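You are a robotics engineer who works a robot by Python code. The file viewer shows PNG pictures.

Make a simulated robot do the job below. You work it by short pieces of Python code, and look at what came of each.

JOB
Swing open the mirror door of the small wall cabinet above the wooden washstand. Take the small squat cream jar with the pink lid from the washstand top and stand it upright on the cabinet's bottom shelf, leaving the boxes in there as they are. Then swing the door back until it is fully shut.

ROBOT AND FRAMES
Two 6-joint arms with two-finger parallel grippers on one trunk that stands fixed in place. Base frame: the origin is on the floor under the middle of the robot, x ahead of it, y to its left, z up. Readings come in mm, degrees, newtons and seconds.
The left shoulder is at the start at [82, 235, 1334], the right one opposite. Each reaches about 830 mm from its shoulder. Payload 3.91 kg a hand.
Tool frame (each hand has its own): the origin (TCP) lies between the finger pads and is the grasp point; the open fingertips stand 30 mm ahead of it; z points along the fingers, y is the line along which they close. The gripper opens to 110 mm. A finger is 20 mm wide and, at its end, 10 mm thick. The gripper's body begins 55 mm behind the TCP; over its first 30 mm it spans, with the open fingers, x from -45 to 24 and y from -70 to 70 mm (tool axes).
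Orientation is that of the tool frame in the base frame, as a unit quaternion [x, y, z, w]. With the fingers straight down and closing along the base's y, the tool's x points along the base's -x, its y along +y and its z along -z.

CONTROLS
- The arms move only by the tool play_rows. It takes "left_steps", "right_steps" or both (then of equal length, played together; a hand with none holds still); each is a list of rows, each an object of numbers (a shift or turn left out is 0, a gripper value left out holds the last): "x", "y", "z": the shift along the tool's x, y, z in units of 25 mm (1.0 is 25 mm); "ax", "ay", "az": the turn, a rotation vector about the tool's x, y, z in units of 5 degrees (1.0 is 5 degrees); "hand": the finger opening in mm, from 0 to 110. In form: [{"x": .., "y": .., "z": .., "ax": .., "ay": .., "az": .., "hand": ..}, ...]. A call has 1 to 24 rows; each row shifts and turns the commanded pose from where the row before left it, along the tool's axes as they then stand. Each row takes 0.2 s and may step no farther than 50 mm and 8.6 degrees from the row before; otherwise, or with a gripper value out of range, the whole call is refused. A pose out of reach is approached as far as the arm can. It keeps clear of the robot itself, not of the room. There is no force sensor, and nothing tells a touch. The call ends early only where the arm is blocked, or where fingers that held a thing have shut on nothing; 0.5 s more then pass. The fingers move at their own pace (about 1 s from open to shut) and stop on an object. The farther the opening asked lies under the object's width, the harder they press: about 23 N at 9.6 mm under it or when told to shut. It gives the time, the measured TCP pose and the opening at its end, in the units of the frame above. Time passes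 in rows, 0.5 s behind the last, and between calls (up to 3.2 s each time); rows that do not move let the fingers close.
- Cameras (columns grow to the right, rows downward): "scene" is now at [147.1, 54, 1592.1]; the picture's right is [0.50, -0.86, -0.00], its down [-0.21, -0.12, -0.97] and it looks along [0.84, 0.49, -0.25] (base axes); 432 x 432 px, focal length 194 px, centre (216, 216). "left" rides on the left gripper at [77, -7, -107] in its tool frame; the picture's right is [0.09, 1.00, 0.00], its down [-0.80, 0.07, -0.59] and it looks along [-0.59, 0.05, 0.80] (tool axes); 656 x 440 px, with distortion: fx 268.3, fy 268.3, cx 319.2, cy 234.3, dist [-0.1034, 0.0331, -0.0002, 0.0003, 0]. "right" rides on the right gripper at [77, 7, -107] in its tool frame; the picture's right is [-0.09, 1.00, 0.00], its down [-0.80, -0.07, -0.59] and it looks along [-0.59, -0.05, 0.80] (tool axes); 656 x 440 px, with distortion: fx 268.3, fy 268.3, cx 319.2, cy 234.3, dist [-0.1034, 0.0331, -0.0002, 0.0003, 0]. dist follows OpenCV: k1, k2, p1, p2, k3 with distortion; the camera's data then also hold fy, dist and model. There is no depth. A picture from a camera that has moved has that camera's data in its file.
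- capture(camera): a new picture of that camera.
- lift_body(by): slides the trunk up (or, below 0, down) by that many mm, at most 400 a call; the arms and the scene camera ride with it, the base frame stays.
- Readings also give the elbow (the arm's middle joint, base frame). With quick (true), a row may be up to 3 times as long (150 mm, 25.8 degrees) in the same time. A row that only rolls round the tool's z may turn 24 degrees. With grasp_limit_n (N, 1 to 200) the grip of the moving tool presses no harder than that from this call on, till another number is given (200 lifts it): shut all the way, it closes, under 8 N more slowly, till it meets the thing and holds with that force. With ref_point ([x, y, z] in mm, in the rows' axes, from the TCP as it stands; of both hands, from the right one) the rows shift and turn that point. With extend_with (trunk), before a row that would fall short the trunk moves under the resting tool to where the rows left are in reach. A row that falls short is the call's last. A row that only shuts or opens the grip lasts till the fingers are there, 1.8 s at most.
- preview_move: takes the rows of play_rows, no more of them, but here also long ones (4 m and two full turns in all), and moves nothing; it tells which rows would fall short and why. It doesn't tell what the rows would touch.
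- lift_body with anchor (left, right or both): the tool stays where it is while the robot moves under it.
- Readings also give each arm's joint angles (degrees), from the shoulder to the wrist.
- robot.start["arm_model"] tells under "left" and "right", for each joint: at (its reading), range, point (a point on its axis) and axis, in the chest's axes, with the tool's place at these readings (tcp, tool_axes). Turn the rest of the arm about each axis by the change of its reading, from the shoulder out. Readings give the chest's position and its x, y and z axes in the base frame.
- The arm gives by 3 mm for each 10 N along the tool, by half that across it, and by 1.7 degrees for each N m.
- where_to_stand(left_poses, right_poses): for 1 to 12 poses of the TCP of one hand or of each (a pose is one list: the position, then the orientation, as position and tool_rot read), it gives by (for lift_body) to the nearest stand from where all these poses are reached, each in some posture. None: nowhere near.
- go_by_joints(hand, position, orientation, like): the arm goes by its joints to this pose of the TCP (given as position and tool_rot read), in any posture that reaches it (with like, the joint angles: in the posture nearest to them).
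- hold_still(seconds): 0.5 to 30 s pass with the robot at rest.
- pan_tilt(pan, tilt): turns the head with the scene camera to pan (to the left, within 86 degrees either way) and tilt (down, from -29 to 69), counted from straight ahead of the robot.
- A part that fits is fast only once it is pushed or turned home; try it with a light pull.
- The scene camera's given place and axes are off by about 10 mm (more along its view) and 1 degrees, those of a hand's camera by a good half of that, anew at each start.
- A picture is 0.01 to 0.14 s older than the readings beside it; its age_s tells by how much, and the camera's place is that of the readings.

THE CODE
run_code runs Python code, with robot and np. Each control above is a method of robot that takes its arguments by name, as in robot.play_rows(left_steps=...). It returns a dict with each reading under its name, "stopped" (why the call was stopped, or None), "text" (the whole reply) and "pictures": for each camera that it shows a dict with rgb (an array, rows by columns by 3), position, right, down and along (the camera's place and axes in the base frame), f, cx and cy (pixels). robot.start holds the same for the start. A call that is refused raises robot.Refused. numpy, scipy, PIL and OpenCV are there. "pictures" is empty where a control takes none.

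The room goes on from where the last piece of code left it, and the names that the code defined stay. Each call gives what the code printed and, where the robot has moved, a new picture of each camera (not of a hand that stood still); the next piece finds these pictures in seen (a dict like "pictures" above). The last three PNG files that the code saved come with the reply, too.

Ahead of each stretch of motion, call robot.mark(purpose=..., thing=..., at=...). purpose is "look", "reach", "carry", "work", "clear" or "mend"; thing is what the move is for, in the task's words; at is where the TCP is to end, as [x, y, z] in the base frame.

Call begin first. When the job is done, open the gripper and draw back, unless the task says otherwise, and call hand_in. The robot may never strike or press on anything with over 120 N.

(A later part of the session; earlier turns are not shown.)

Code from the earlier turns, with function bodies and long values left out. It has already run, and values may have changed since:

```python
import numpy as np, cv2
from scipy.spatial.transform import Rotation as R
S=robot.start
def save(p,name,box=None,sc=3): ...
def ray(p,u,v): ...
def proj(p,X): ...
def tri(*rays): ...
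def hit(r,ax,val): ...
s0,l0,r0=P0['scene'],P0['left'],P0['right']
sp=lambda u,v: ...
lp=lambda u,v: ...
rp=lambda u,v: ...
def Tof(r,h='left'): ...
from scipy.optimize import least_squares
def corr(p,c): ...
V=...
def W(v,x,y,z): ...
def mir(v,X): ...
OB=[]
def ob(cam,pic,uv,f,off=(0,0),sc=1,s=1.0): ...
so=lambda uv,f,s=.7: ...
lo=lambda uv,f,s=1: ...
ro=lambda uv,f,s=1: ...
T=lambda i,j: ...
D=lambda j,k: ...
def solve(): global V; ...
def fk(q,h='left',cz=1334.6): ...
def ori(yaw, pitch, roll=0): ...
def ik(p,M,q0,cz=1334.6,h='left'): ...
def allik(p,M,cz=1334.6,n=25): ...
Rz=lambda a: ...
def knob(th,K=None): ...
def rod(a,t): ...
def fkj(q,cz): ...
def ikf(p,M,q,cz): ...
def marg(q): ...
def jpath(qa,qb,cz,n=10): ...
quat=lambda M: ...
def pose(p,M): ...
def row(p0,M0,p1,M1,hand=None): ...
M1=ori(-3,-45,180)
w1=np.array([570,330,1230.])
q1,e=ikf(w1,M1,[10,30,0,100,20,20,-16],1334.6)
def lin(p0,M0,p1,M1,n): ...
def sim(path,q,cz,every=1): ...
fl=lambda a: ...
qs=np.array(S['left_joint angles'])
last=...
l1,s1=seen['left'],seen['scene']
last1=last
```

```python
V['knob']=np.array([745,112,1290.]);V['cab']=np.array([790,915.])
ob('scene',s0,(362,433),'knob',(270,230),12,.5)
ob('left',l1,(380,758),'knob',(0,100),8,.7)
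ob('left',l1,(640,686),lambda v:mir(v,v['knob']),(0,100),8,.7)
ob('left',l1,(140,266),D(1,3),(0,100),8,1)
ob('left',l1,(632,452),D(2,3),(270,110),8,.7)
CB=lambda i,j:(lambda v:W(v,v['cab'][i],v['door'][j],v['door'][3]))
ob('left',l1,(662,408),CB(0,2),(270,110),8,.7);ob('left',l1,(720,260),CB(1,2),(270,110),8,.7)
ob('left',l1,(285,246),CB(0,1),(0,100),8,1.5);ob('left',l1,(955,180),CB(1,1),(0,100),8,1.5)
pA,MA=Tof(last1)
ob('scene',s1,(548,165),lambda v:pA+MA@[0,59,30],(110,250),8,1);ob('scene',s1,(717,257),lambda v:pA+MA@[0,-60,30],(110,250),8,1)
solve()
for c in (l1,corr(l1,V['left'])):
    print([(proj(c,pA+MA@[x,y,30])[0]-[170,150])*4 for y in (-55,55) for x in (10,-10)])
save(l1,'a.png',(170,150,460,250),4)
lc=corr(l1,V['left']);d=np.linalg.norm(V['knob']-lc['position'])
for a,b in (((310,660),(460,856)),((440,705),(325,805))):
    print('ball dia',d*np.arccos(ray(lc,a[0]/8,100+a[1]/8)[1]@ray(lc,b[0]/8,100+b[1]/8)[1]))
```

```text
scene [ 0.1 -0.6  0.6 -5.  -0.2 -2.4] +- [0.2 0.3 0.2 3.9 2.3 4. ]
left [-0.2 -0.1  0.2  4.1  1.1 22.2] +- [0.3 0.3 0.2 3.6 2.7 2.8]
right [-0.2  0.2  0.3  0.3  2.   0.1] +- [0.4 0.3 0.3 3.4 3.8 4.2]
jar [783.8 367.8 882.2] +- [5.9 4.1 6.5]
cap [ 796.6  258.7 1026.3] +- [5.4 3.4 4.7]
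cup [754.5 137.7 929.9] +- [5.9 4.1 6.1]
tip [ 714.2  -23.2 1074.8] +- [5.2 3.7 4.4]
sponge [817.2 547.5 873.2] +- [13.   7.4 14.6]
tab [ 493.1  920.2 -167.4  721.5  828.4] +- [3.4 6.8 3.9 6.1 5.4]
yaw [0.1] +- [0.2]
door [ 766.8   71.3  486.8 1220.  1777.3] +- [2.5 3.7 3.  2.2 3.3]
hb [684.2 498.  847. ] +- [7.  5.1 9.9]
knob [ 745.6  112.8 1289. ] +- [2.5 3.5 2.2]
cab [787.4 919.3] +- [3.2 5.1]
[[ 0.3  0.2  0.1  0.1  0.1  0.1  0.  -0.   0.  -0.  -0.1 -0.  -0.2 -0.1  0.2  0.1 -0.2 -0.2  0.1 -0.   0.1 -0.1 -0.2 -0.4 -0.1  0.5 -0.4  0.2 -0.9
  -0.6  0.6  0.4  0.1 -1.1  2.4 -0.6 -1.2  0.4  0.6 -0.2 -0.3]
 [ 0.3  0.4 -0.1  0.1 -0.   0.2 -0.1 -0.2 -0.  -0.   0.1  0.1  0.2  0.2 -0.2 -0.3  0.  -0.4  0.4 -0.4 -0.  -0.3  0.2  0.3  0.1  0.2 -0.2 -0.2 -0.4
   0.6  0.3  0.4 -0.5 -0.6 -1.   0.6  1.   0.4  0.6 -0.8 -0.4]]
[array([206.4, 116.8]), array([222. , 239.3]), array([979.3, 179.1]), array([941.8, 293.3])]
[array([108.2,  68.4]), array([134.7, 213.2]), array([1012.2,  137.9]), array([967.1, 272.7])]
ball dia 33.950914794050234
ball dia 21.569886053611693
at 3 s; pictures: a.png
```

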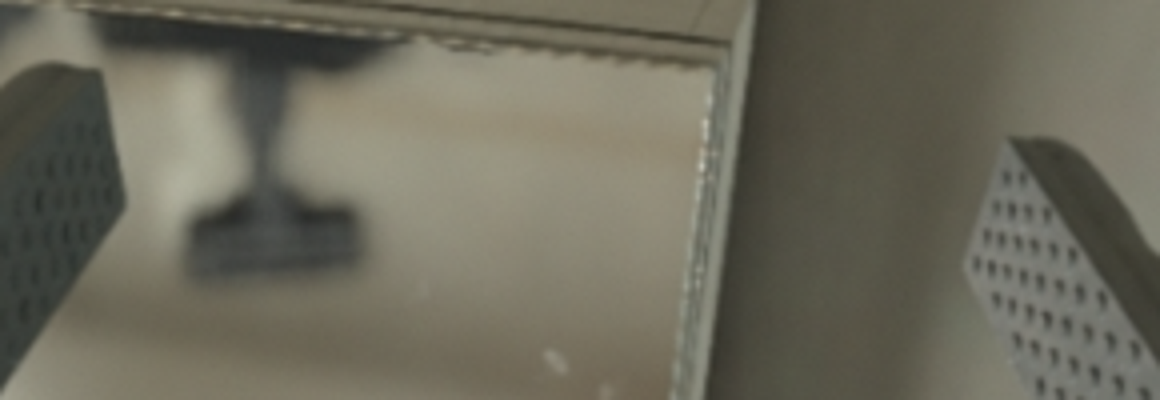

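```python
for uv,loc in (((100,70),[10,-55,30]),((127,207),[-10,-55,30]),((1008,138),[10,55,30]),((964,268),[-10,55,30])):
    ob('left',l1,uv,(lambda L:(lambda v:pA+MA@L))(loc),(170,150),4,1)
def solve(show=True):
    global V
    ks=list(V);sz=[len(V[k]) for k in ks]
    un=lambda x:dict(zip(ks,np.split(x,np.cumsum(sz)[:-1])))
    def res(x):
        v=un(x);r=[((proj(corr(p,v[c]),f(v))[0]-uv)/s) for c,p,uv,f,s in OB]
        r.append(v['scene']/[.7,.7,.7,6,6,20])
        for c in('left','right'): r.append(v[c]/[.4,.4,.4,3.5,3.5,20])
        return np.concatenate(r)
    o=least_squares(res,np.concatenate([V[k] for k in ks]),loss='soft_l1')
    V=un(o.x);sd=un(np.sqrt(np.diag(np.linalg.pinv(o.jac.T@o.jac))))
    for k in ks: print(k,np.round(V[k],2),'+-',sd[k])
    print(np.round(o.fun[:2*len(OB)].reshape(-1,2).T,1))
solve()
K0=V['knob'].copy();Mk=ori(0,-50,180);pre=K0+[-70,0,-45]
qp,e=ikf(pre,Mk,[39,-6,0,58,8,50,-16],1335);print(qp,e)
jpath(last['left_joint angles'],qp,1335)
try:
    robot.mark(purpose='reach',thing='mirror door knob',at=fl(pre))
    last=robot.go_by_joints(hand='left',position=fl(pre),orientation=quat(Mk),like=fl(qp));print(last['text'])
except robot.Refused as e: print(e)
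```

```text
scene [ 0.1 -0.6  0.5 -5.2 -0.1 -2.2] +- [0.2 0.3 0.1 3.9 2.3 3.9]
left [-0.2 -0.2  0.2  5.   1.2 22.8] +- [0.2 0.2 0.1 0.7 0.7 0.6]
right [-0.2  0.2  0.3  0.4  2.2  0.3] +- [0.4 0.4 0.3 3.4 3.9 7.4]
jar [784.1 368.  882.6] +- [5.6 3.5 5.9]
cap [ 797.   259.  1026.5] +- [5.  2.9 4.3]
cup [755.  138.  930.2] +- [5.7 3.9 5.8]
tip [ 714.7  -22.9 1075. ] +- [5.  3.6 4.3]
sponge [817.4 547.6 873.7] +- [12.6  6.6 14.1]
tab [ 493.5  920.8 -167.2  721.5  828.7] +- [3.3 6.4 3.8 5.  5.1]
yaw [0.1] +- [0.2]
door [ 767.1   71.7  487.3 1220.4 1777.6] +- [1.8 3.4 1.  1.  3.4]
hb [684.6 498.2 847.3] +- [6.6 4.2 9.2]
knob [ 745.9  113.2 1289.4] +- [1.8 3.2 1.4]
cab [787.7 919.4] +- [2.6 4.7]
[[ 0.3  0.2  0.1  0.1  0.1  0.1  0.  -0.  -0.   0.  -0.1 -0.  -0.2 -0.1  0.2  0.1 -0.1 -0.2  0.1 -0.   0.  -0.1 -0.2 -0.4 -0.1  0.5 -0.4  0.3 -0.9
  -0.5  0.6  0.3  0.1 -1.1  2.3 -0.6 -1.1  0.4  0.5 -0.2 -0.3  0.1  0.1  0.  -0.2]
 [ 0.3  0.4 -0.1  0.1  0.   0.1 -0.1 -0.2  0.   0.   0.1  0.2  0.2  0.2 -0.2 -0.3  0.  -0.4  0.4 -0.4 -0.  -0.4  0.2  0.2  0.   0.2 -0.2 -0.2 -0.3
   0.7  0.2  0.4 -0.6 -0.6 -1.   0.6  0.9  0.4  0.6 -0.7 -0.3 -1.   1.1 -0.6  0.8]]
[ 30.7  -9.    0.   75.1   5.   36.1 -16.8] 0.0004205312200285287
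0.0 tcp [ 607.5  481.7 1212. ] dir [ 1.  -0.2 -0.2] elb [ 139.   549.8 1189.4] wr [ 423.4  518.6 1241.3] cam [ 477.8  508.7 1141.6]
0.1 tcp [ 625.5  474.  1207.4] dir [ 1.  -0.2 -0. ] elb [ 154.2  527.3 1152.9] wr [ 438.   504.6 1211.8] cam [ 505.3  495.2 1120.1]
0.2 tcp [ 641.7  460.2 1202.2] dir [ 1.  -0.1  0.1] elb [ 170.8  499.7 1120.2] wr [ 454.2  484.1 1183.4] cam [ 532.3  475.9 1100.7]
0.3 tcp [ 656.2  439.7 1197.1] dir [ 1.  -0.1  0.2] elb [ 188.1  467.5 1092. ] wr [ 471.3  457.1 1157.2] cam [ 558.4  450.6 1083.9]
0.4 tcp [ 669.   412.2 1193.1] dir [ 0.9 -0.1  0.3] elb [ 205.5  431.2 1068.7] wr [ 488.8  423.6 1134. ] cam [ 583.2  419.2 1070.3]
0.5 tcp [ 679.6  377.5 1191.3] dir [ 0.9 -0.   0.4] elb [ 222.3  391.5 1050.8] wr [ 505.8  383.8 1114.8] cam [ 606.2  381.5 1060.6]
0.6 tcp [ 687.7  335.8 1192.6] dir [ 0.9 -0.   0.5] elb [ 237.8  348.9 1038.3] wr [ 521.7  338.3 1100.3] cam [ 626.6  337.8 1055.6]
0.7 tcp [ 692.3  287.5 1198. ] dir [ 0.8 -0.   0.6] elb [ 251.2  304.3 1031.5] wr [ 535.3  287.7 1091. ] cam [ 643.9  288.4 1056. ]
0.8 tcp [ 692.6  233.6 1208.1] dir [0.8 0.  0.6] elb [ 261.9  258.3 1030.2] wr [ 545.8  232.7 1087.5] cam [ 657.1  233.9 1062.4]
0.9 tcp [ 687.5  175.1 1223.5] dir [0.7 0.  0.7] elb [ 269.4  211.9 1034.4] wr [ 552.3  174.2 1090.1] cam [ 665.4  175.2 1075.2]
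1.0 tcp [ 675.9  113.3 1244.4] dir [0.6 0.  0.8] elb [ 273.1  165.8 1043.7] wr [ 553.7  113.3 1098.9] cam [ 667.7  113.3 1094.6]
it found no way there; nothing moved
at 3 s; pictures: scene
```

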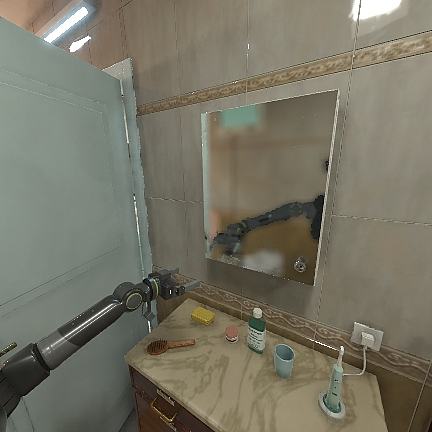

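```python
def rows(path,start=None,hands=None):
    p,M=Tof(last) if start is None else start;out=[]
    for i,(p1,M1) in enumerate(path):
        out.append(row(p,M,p1,M1,None if hands is None else hands[i]));p,M=np.array(p1),M1
    return out
def jp(qa,qb,cz,n):
    o=[]
    for t in np.linspace(0,1,n+1)[1:]:
        p,M,_,_=fkj(np.array(qa)*(1-t)+np.array(qb)*t,cz);o.append((p,R.from_matrix(M).as_matrix()))
    return o
Hg=np.array([778,487.,0])
def arc(p,M,ths,H=None):
    H=Hg if H is None else H
    return [(H+Rz(-t)@(p-H),Rz(-t)@M) for t in ths]
G=K0-18*Mk[:,2]
path=jp(last['left_joint angles'],qp,1335,12)+[(G,Mk)]+arc(G,Mk,range(10,91,10))
r=robot.preview_move(left_steps=rows(path));print(r['text'],r.keys())
path=lin(*Tof(last),pre,Mk,12)+[(G,Mk)]+arc(G,Mk,range(10,91,10))
r=robot.preview_move(left_steps=rows(path));print(r['text'])
sim(path,last['left_joint angles'],1335)
```

```text
every row is in reach dict_keys(['stopped', 'text', 'every row is in reach', 'pictures'])
left hand would fall short: row 8, 9, 10, 11, 12, 13, 14, 15, 16, 17, 18, 19, 20, 21, 22 (row 8: the arm can't take that pose from this posture; short by 7.0 mm and 1.0 degrees; another posture of the arm reaches the last pose; with extend_with the robot looks for a place from which the rows are in reach)
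0 [ 613.1  450.7 1214.1] [  9.8  58.8   0.  102.1  53.3 -19.8   6.7] 0.1 elb [ 148.1  532.4 1159.2] wr [ 426.7  485.1 1227.6]
1 [ 618.8  420.  1216.9] [ 11.2  52.1   0.  104.8  38.7 -19.5  14.5] 0.1 elb [ 159.8  508.5 1127.4] wr [ 431.5  451.7 1214.1]
2 [ 624.5  389.4 1219.6] [ 12.8  44.7   0.  106.5  27.  -19.1  18.5] 0.1 elb [ 172.9  477.8 1096.3] wr [ 437.7  418.2 1200.6]
3 [ 630.2  358.7 1222.4] [ 14.2  36.9   0.  107.2  17.5 -17.8  19.7] 0.1 elb [ 186.   441.3 1068.5] wr [ 445.3  384.6 1187.2]
4 [ 635.9  328.  1225.1] [ 15.7  29.1   0.  106.8   9.4 -15.1  19.5] 0.0 elb [ 198.3  400.7 1045.8] wr [ 454.3  350.8 1174.1]
5 [ 641.7  297.3 1227.9] [ 17.1  21.6   0.  105.4   1.1 -11.   19.8] 0.0 elb [ 209.1  358.3 1029.2] wr [ 464.8  316.9 1161.3]
6 [ 647.4  266.6 1230.6] [ 18.5  14.5   0.  102.9 -13.7  -5.6  27.1] 0.0 elb [ 218.6  316.4 1019.2] wr [ 476.5  283.  1149.1]
7 [ 653.1  236.  1233.4] [  20.1    8.1    0.    99.4 -119.5   -2.5  126.2] 0.1 elb [ 227.3  277.1 1015.2] wr [ 489.6  249.  1137.4]
8 [ 658.8  205.3 1236.1] [  22.     2.6    0.    94.9 -163.9   -9.4  164.8] 0.1 elb [ 236.2  242.1 1016.4] wr [ 504.   215.1 1126.3]
9 [ 664.5  174.6 1238.9] [  24.3   -2.2    0.    89.4 -171.1  -17.6  167. ] 0.0 elb [ 246.2  211.9 1021.9] wr [ 519.5  181.1 1116.2]
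10 [ 670.2  143.9 1241.6] [  27.1   -6.     0.    82.8 -173.9  -26.5  165.6] 0.1 elb [ 258.3  186.6 1031. ] wr [ 536.1  147.1 1107. ]
11 [ 675.9  113.3 1244.4] [  30.7   -9.     0.    75.1 -175.   -36.1  163.1] 0.1 elb [ 273.2  165.8 1043.7] wr [ 553.8  113.3 1098.8]
12 [ 734.3  113.3 1275.6] [  42.5   -5.1    0.    61.8 -167.   -38.8  159.6] 0.0 elb [ 332.1  177.6 1086.1] wr [ 612.2  113.2 1130. ]
13 [ 670.1  126.5 1275.6] [  30.5   -4.9    0.    82.3 -184.4  -28.2  182.6] 0.0 elb [ 276.4  190.3 1041. ] wr [ 549.8  147.7 1130. ]
14 [ 609.1  150.7 1275.6] [  21.1   -1.5    0.    97.1 -203.1  -25.1  211.9] 0.0 elb [ 229.2  217.7 1013.6] wr [ 494.4  192.5 1130. ]
15 [ 553.3  185.2 1275.6] [  13.7    6.3    0.   107.3 -208.3  -26.7  232. ] 0.0 elb [ 188.5  269.8 1000.2] wr [ 447.6  246.3 1130. ]
16 [ 504.3  228.8 1275.6] [   7.4   18.8    0.   112.8 -196.9  -31.2  237.9] 0.0 elb [ 150.   346.1 1007.5] wr [ 410.8  307.3 1130. ]
17 [ 463.6  280.2 1275.6] [   1.7   33.7    0.   113.1 -179.1  -40.9  237.5] 0.0 elb [ 113.3  428.6 1042.8] wr [ 385.2  373.8 1130. ]
18 [ 432.5  337.9 1275.6] [  -2.9   47.4    0.   108.1 -166.4  -56.3  240.7] 0.0 elb [  86.9  492.6 1095.8] wr [ 371.5  443.7 1130. ]
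19 [ 411.9  400.2 1275.6] [  -4.8   56.8    0.    98.4 -160.5  -73.7  249.6] 0.0 elb [  79.9  527.9 1141.1] wr [ 370.1  515.  1130. ]
20 [ 402.3  465.1 1275.6] [  -1.6   60.7    0.    84.1 -158.9  -90.5  263.7] 0.0 elb [  95.7  540.3 1161.8] wr [ 381.2  585.4 1130. ]
21 [ 404.3  530.7 1275.6] [   8.2   60.3    0.    64.4 -159.2 -106.7  282.5] 0.0 elb [ 139.8  537.4 1165.2] wr [ 404.3  652.8 1130. ]
at 3 s; pictures: scene
```

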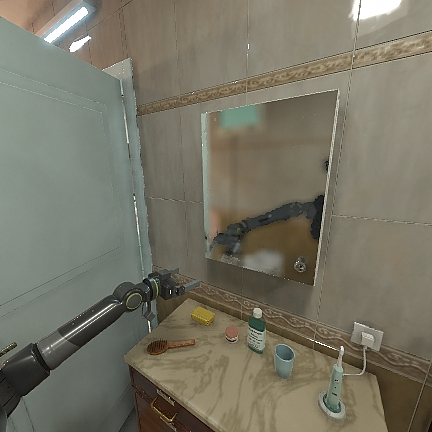

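```python
def chk(rs):
    return max(25*np.linalg.norm([r['x'],r['y'],r['z']]) for r in rs),max(5*np.linalg.norm([r['ax'],r['ay'],r['az']]) for r in rs)
def brief(r):
    print('stopped',r['stopped'],'t',r['time'],'pos',r['left_position'],'w',r['left_width'],'q',r['left_joint angles'],'chest',r['chest position'])
def play(path,hands=None,start=None,**k):
    global last,CMD
    rs=rows(path,start,hands);print('max step',np.round(chk(rs),1),len(rs))
    pv=robot.preview_move(left_steps=rs)
    if 'every row is in reach' not in pv['text']: print(pv['text']);return False
    last=robot.play_rows(left_steps=rs,**k);brief(last);CMD=path[-1]
    p,M=Tof(last);print('err',p-CMD[0],np.degrees(R.from_matrix(M@CMD[1].T).as_rotvec()))
    return last['stopped'] is None
path=jp(last['left_joint angles'],qp,1335,15);path[-1]=(pre,Mk)
robot.mark(purpose='reach',thing='mirror door knob',at=fl(pre))
play(path,[70]*15)
```

```text
max step [44.8  5.4] 15
stopped None t 7.0 pos [675.5, 107.6, 1247.2] w 70.0 q [30.6, -9.5, 0.0, 76.2, 5.3, 35.1, -17.5] chest [5.4, -4.3, 1334.4]
err [-0.4 -5.7  2.8] [-0.2  0.2  0.2]
at 7 s; pictures: scene, left
```

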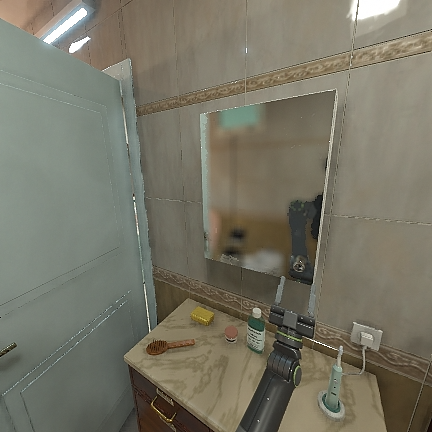

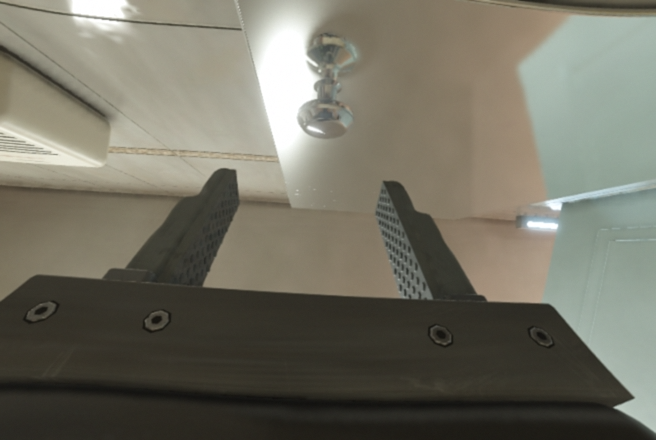

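```python
c=robot.capture(camera='left');print(c['text'],c.keys())
l2=c['pictures']['left'];print(l2['position'],seen['left']['position'],last['pictures'].keys())
def tcp_from(pic):
    B0=np.stack([l0['right'],l0['down'],l0['along']],1);p0,M0=Tof(S)
    B=np.stack([pic['right'],pic['down'],pic['along']],1);Q=R.from_matrix(B@B0.T).as_matrix()
    return pic['position']+Q@(p0-l0['position']),Q@M0
print(tcp_from(l2)[0],tcp_from(l1)[0],last1['left_position'],pre)
save(l2,'a.png',(270,20,390,150),8)
save(l2,'b.png',(260,0,656,240),3)
lc=corr(l2,V['left']);print((proj(lc,[V['knob'],mir(V,V['knob'])])-[270,20])*8,(proj(lc,[D(1,4)(V),D(2,4)(V),D(2,3)(V)])-[260,0])*3)
```

```text
taken dict_keys(['stopped', 'text', 'taken', 'pictures'])
[ 665.9  101.9 1116.8] [ 665.9  101.9 1116.8] dict_keys([])
[ 677.9  109.3 1248.4] [ 609.1  481.8 1210. ] [607.4, 481.4, 1211.4] [ 675.9  113.3 1244.4]
[[414.5 769.3]
 [449.6 252.6]] [[   94.9   622.5]
 [  589.8   660.2]
 [15160.  -2056.6]]
at 7 s; pictures: a.png, b.png
```

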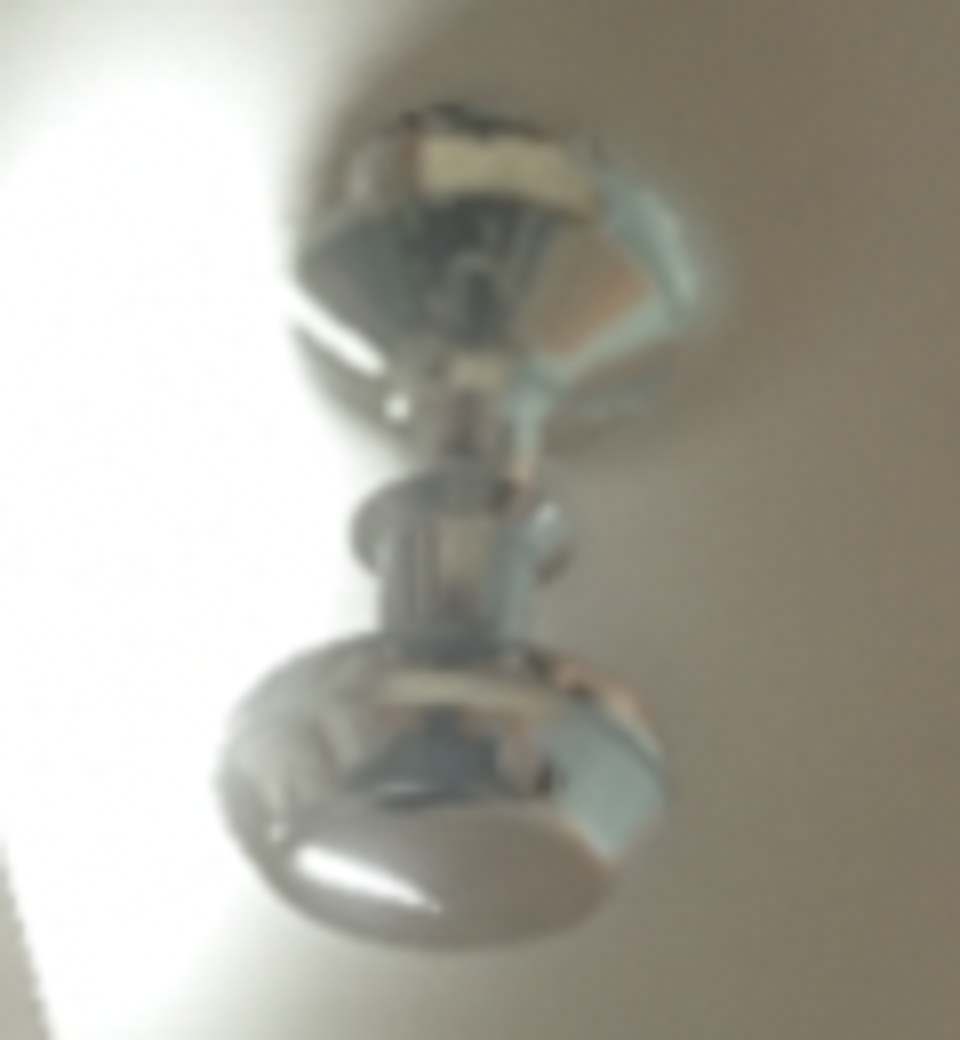

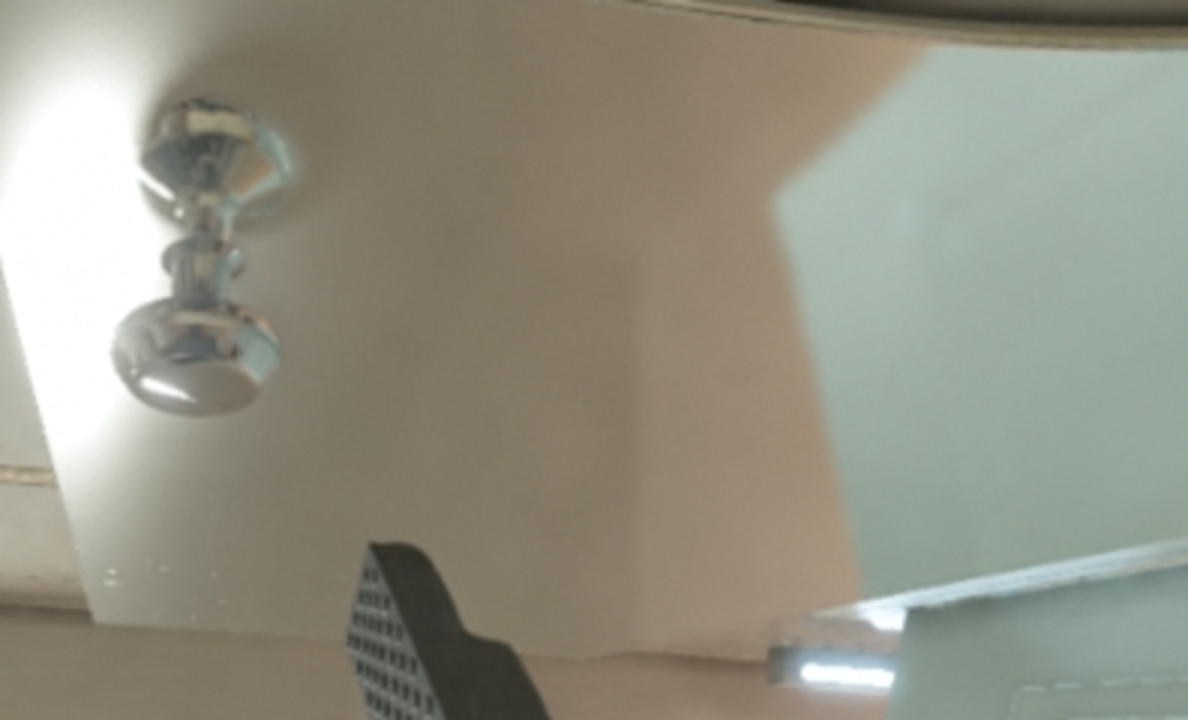

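```python
ob('left',l2,(443,790),'knob',(270,20),8,1)
ob('left',l2,(497,282),lambda v:mir(v,v['knob']),(270,20),8,1.5)
ob('left',l2,(462,537),lambda v:(mir(v,v['knob'])+v['knob'])/2,(270,20),8,1.5)
ob('left',l2,(96,623),D(1,4),(260,0),3,1);ob('left',l2,(590,659),D(2,4),(260,0),3,1.5)
solve()
lc=corr(l2,V['left']);d=np.linalg.norm(V['knob']-lc['position'])
print('dia',d*np.arccos(ray(lc,270+217/8,20+780/8)[1]@ray(lc,270+669/8,20+800/8)[1]))
s2=seen['scene'];sc=corr(s2,V['scene']);p,M=Tof(last)
print((proj(sc,[p+M@[0,40,30],p+M@[0,-40,30],V['knob']])-[255,245])*10)
save(s2,'a.png',(255,245,335,345),10)
```

```text
scene [ 0.1 -0.5  0.5 -7.   0.5  0.4] +- [0.2 0.3 0.1 3.3 2.2 2.1]
left [-0.3 -0.1  0.2  4.8  1.  22.6] +- [0.2 0.1 0.1 0.5 0.6 0.6]
right [-0.3  0.3  0.3  0.9  2.3  0.9] +- [0.4 0.4 0.3 3.5 4.  7.8]
jar [784.  368.8 884.1] +- [5.  2.8 5.5]
cap [ 796.8  260.1 1027.7] +- [4.5 2.2 4. ]
cup [755.3 139.7 930.6] +- [5.2 3.  5.6]
tip [ 715.5  -20.8 1074.6] +- [4.6 2.2 4.2]
sponge [818.1 548.4 874.1] +- [12.3  6.1 14. ]
tab [ 494.4  921.3 -165.6  722.   829.2] +- [2.6 5.3 3.1 3.6 4.3]
yaw [0.1] +- [0.2]
door [ 765.4   73.9  487.5 1220.5 1775.8] +- [0.7 1.6 0.9 0.8 2.3]
hb [685.  498.8 848.3] +- [6.2 3.5 8.9]
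knob [ 744.5  115.7 1289.5] +- [0.7 0.6 1.1]
cab [786.6 917.7] +- [2.1 4. ]
[[ 0.3  0.2  0.1  0.2  0.1  0.1  0.1 -0.   0.  -0.  -0.1 -0.  -0.1 -0.1  0.1  0.2 -0.1 -0.3  0.2  0.1  0.3 -0.1 -0.1 -0.5 -0.2  0.3 -0.3  0.3 -0.8
  -0.5  0.2  0.5 -0.1 -1.7  2.2 -0.7 -1.2  0.4  0.5 -0.1 -0.1  0.2  0.3 -0.1 -0.3  0.4 -1.4  0.1  0.3  0.1]
 [ 0.2  0.2 -0.1 -0.  -0.2  0.1 -0.2 -0.2 -0.  -0.1  0.1  0.1  0.1  0.2 -0.2 -0.2 -0.  -0.5  0.6 -0.6 -0.1 -0.5  0.3  0.5  0.2  0.1 -0.2 -0.2 -0.3
   0.6  0.3  0.8 -0.2 -0.8 -0.6  0.7  0.9  0.2  0.4 -0.7 -0.2 -1.1  1.  -0.5  0.8  0.1 -0.3 -0.7  0.1  0.5]]
dia 33.26474917253631
[[296.2 316.4]
 [592.8 392. ]
 [441.9 211.4]]
at 7 s; pictures: a.png
```

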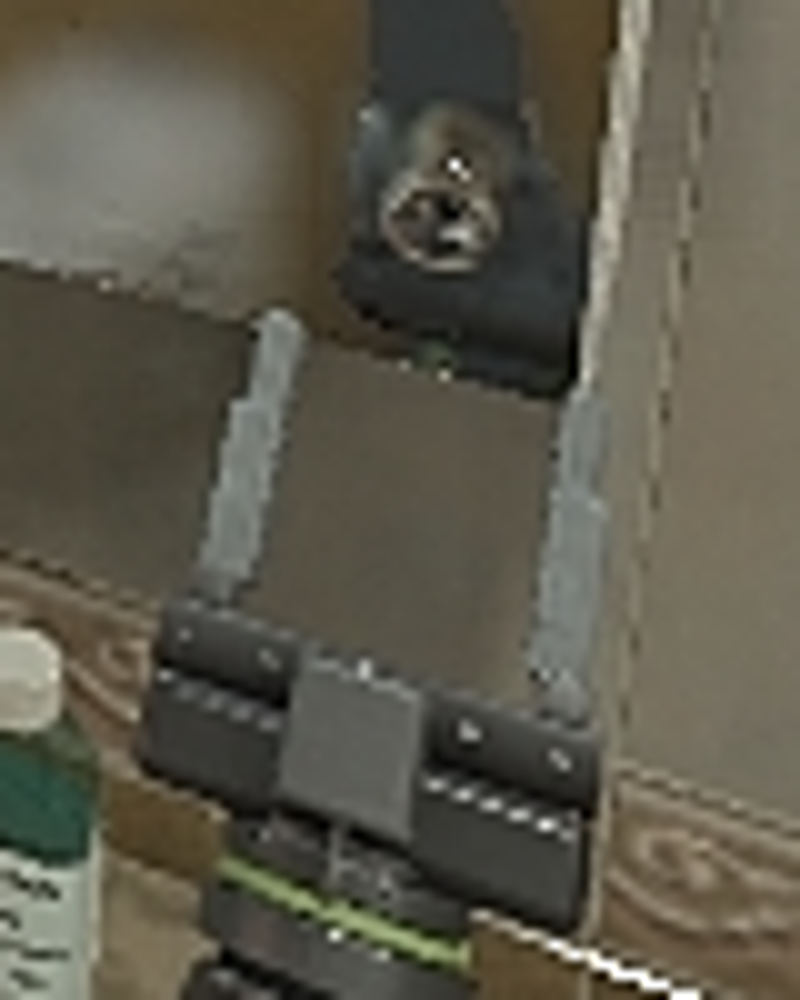

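```python
def tcp_from(pic):
    B0=np.stack([l1['right'],l1['down'],l1['along']],1)
    B=np.stack([pic['right'],pic['down'],pic['along']],1);Q=R.from_matrix(B@B0.T).as_matrix()
    return pic['position']+Q@(pA-l1['position']),Q@MA
st=tcp_from(l2);print(st[0],last['left_position'])
K0=V['knob'].copy();G=K0-18*Mk[:,2]
mid=G-25*Mk[:,2]
path=lin(*st,mid,Mk,2)+[(G-8*Mk[:,2],Mk),(G,Mk)]
robot.mark(purpose='reach',thing='mirror door knob',at=fl(G))
play(path,[60]*4,start=st)
c=robot.capture(camera='left')['pictures']['left'];print(tcp_from(c)[0],G)
p,M=tcp_from(c);lc=corr(c,V['left'])
print('want',(proj(lc,p+18*M[:,2])-[200,80])*4,'model',(proj(lc,K0)-[200,80])*4)
save(c,'a.png',(200,80,440,300),4)
```

```text
[ 675.8  108.6 1247.7] [675.5, 107.6, 1247.2]
max step [21.3  0.2] 4
stopped None t 8.9 pos [730.6, 119.7, 1277.2] w 60.1 q [41.3, -4.5, 0.0, 64.4, 13.0, 37.5, -20.0] chest [5.8, -3.8, 1334.4]
err [-2.3  4.   1.4] [ 0.1 -0.   0.2]
[ 731.1  118.5 1276.2] [ 732.9  115.7 1275.8]
want [[432.8 501.1]] model [[409.1 482.7]]
at 9 s; pictures: scene, left, a.png
```

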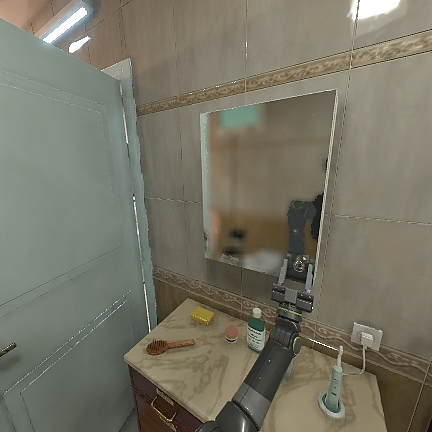

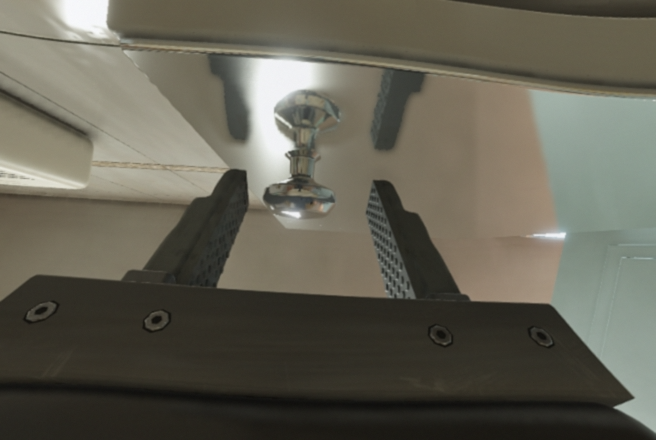

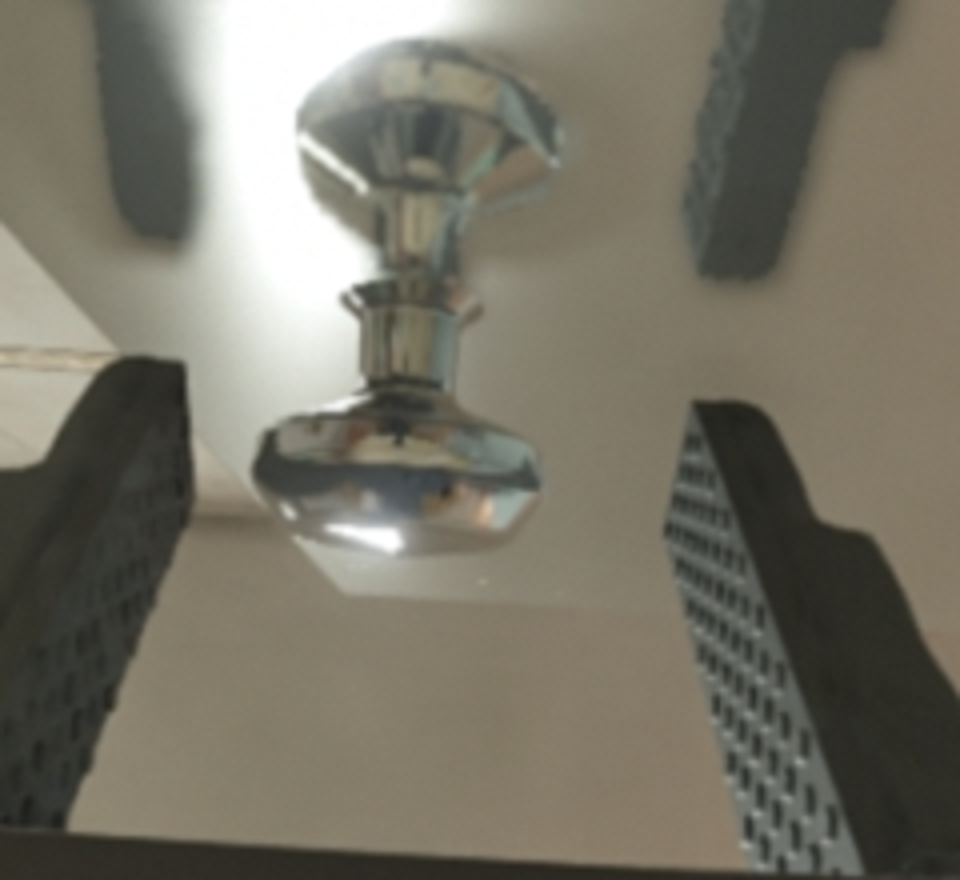

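```python
l3=c;st=tcp_from(c);G2=st[0]+[2.2,-4,0]
robot.mark(purpose='reach',thing='mirror door knob',at=fl(G2))
play([(G2,st[1]),(G2,st[1])],[46,0],start=st)
def look(box=(200,80,440,300),sc=4):
    c=robot.capture(camera='left')['pictures']['left'];p,M=tcp_from(c);print('tcp',p,'yaw',np.degrees(np.arctan2(-M[0,1],M[1,1])))
    if box: save(c,'a.png',box,sc)
    return c
c=l4=look()
```

```text
max step [4.6 0. ] 2
stopped None t 10.1 pos [733.7, 115.7, 1277.1] w 34.4 q [42.2, -4.9, 0.0, 62.7, 13.4, 38.6, -20.4] chest [5.0, -0.6, 1335.1]
err [0.4 1.2 0.9] [-0.5 -0.2  0.2]
tcp [ 734.   114.6 1278.3] yaw 0.24282323060904157
at 10 s; pictures: scene, left, a.png
```

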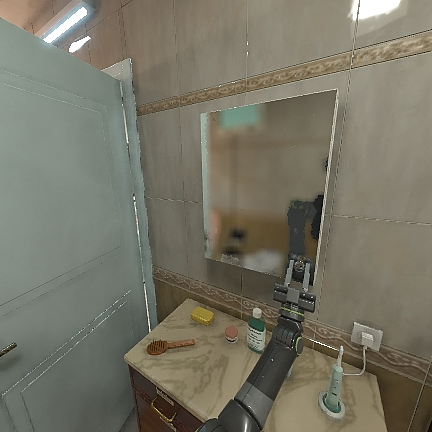

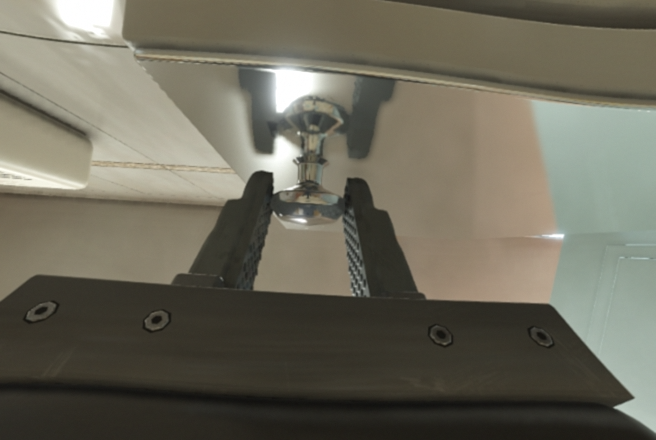

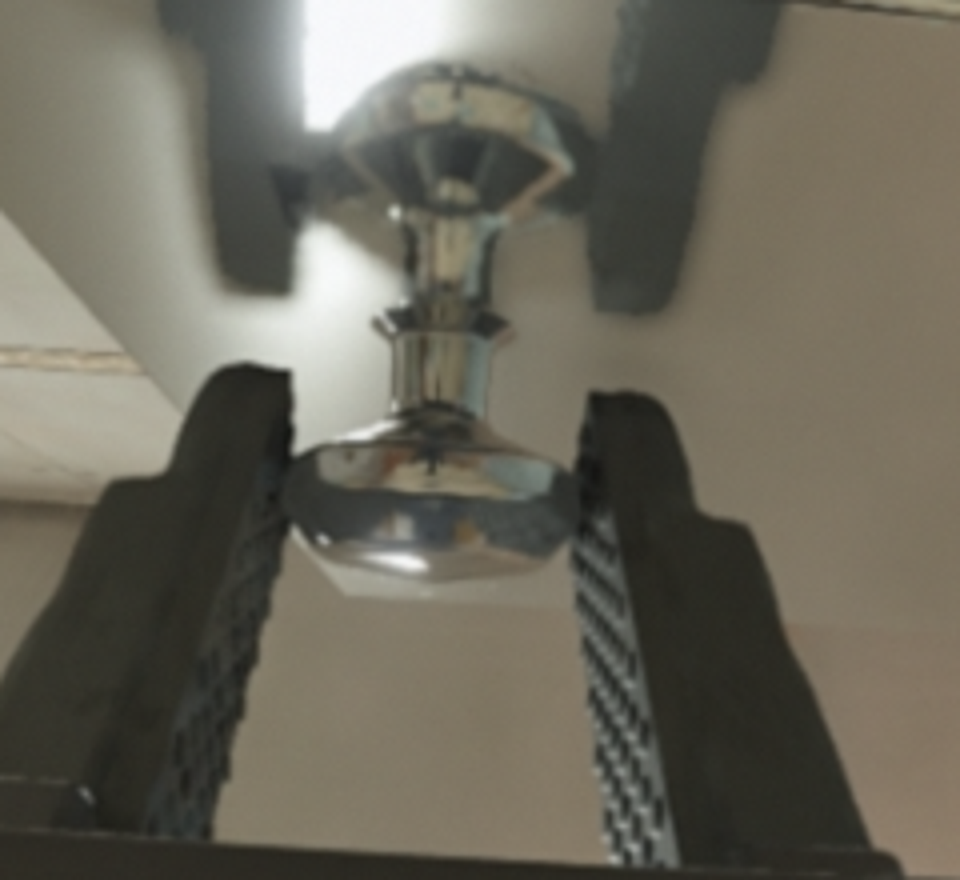

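```python
Gp,GM=tcp_from(l4);Gp=np.array([733.8,115.2,1277.7]);Hg=np.array([779,485.,0])
path=arc(Gp,GM,[.6,1.6,3.2,5.5,9,13,17,21,25,29,32.5,35])
robot.mark(purpose='work',thing='mirror door',at=fl(path[-1][0]))
play(path,start=(Gp,GM))
c=l5=look()
```

```text
max step [26.  4.] 12
stopped None t 13.0 pos [523.6, 206.4, 1277.5] w 34.4 q [10.6, 13.9, 0.0, 109.9, -21.9, 29.9, 55.3] chest [-1.1, -8.1, 1335.0]
err [-6.3 -1.6 -0.2] [ 1.2 -0.7 -0.9]
tcp [ 525.6  205.1 1276.4] yaw -35.56058771679711
at 13 s; pictures: scene, right, left, a.png
```

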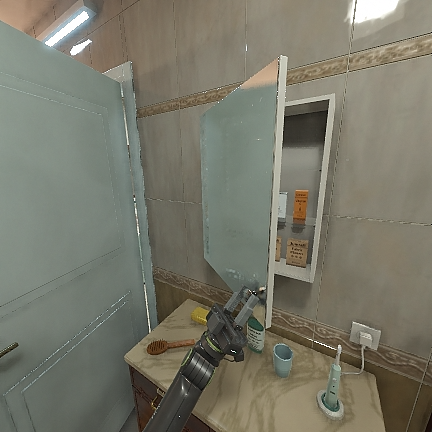

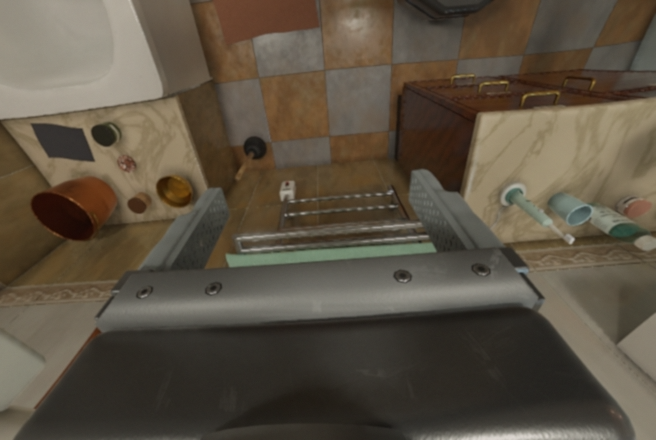

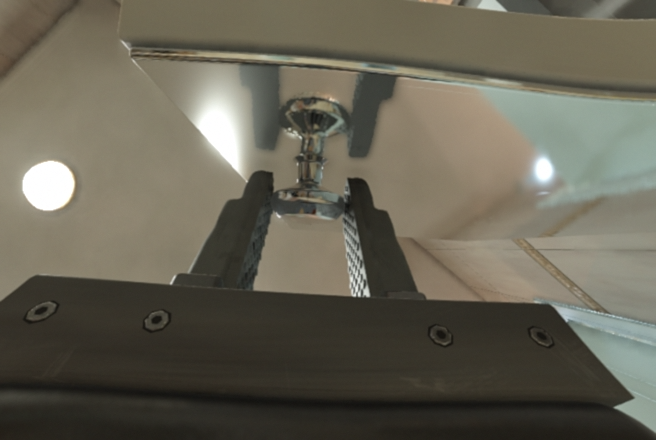

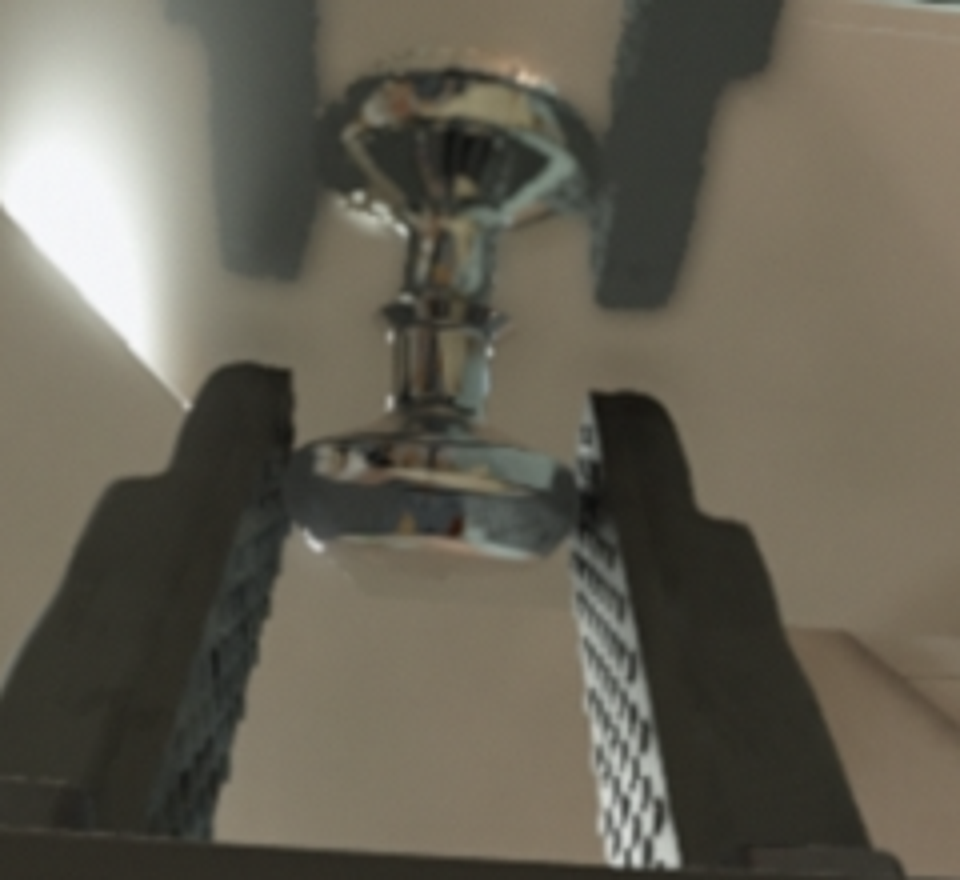

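```python
p5=(tcp_from(l5)[0]+np.array(last['left_position']))/2
for hy in (480,487,492):
    o=least_squares(lambda x:np.linalg.norm(p5[:2]-[x[0],hy])-np.linalg.norm(Gp[:2]-[x[0],hy]),[775.]);print(hy,o.x)
s5=seen['scene'];sc=corr(s5,V['scene'])
save(s5,'b.png',(195,170,335,340),7)
for H in ([779,485,0],[767,487,0]):
    H=np.array(H);print(H,[(proj(sc,H+Rz(-35.5)@(D(j,3)(V)-H))[0]-[195,170])*7 for j in (1,2)])
```

```text
480 [767.5]
487 [770.5]
492 [772.7]
[779 485   0] [array([ 475.4, 1093. ]), array([ 58.4, 610.3])]
[767 487   0] [array([ 491.3, 1107.5]), array([ 64.2, 614.8])]
at 13 s; pictures: b.png
```

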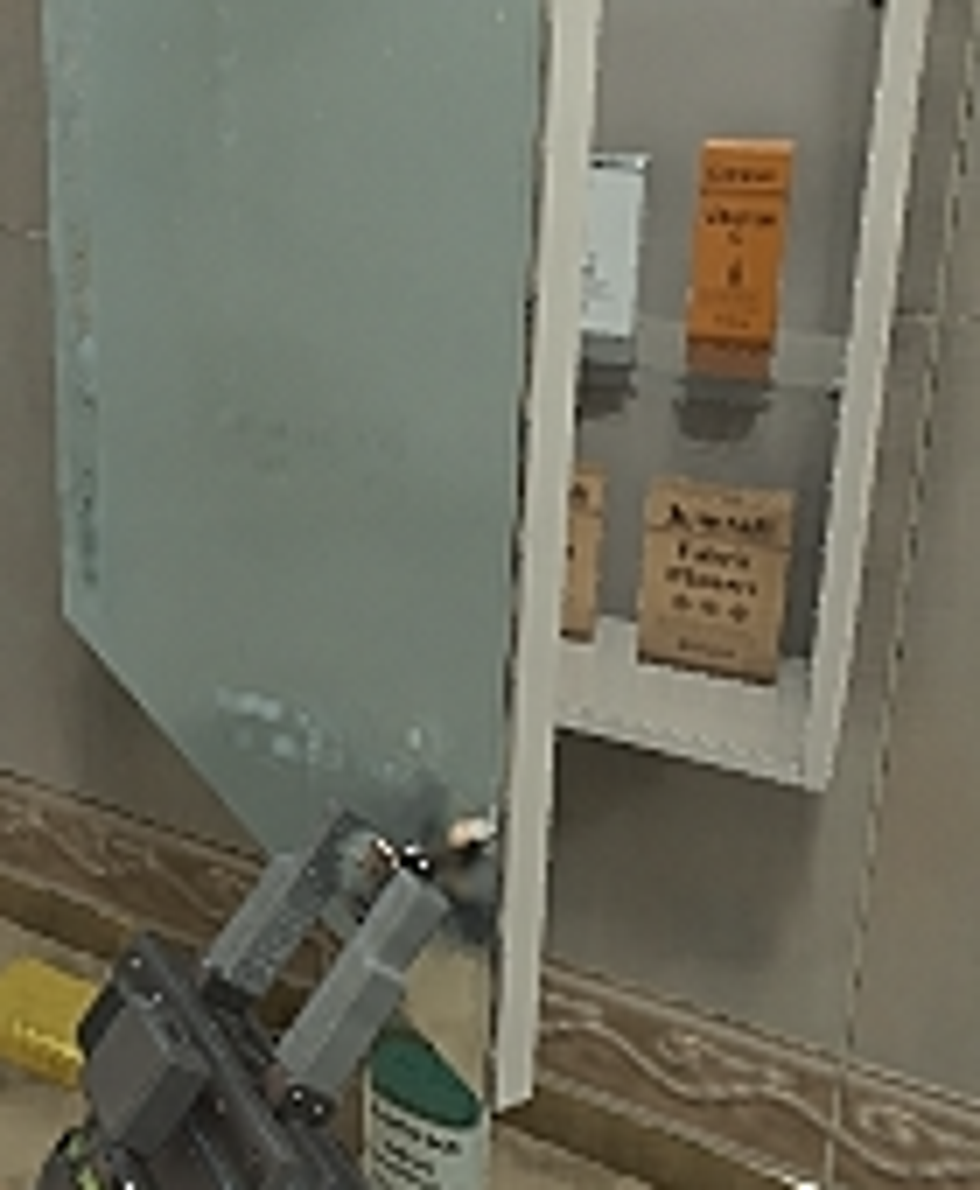

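```python
Hg=np.array([767.5,487,0])
path=arc(Gp,GM,[37.5,41,45,49.5,54,58.5,63,67.5,72,76,80,83,85])
robot.mark(purpose='work',thing='mirror door',at=fl(path[-1][0]))
play(path,start=CMD)
c=l6=look()
s6=robot.capture(camera='scene')['pictures']['scene'];save(s6,'b.png',(195,170,335,380),6)
```

```text
max step [29.3  4.5] 13
stopped None t 15.9 pos [394.2, 491.8, 1277.8] w 34.4 q [1.4, 61.1, 0.0, 76.9, 21.7, 98.4, 91.8] chest [0.1, -0.2, 1333.7]
err [0.  3.6 0.1] [-0.1 -0.5 -0.9]
tcp [ 393.6  492.4 1277.9] yaw -85.60529333660558
at 16 s; pictures: scene, right, left, a.png, b.png
```

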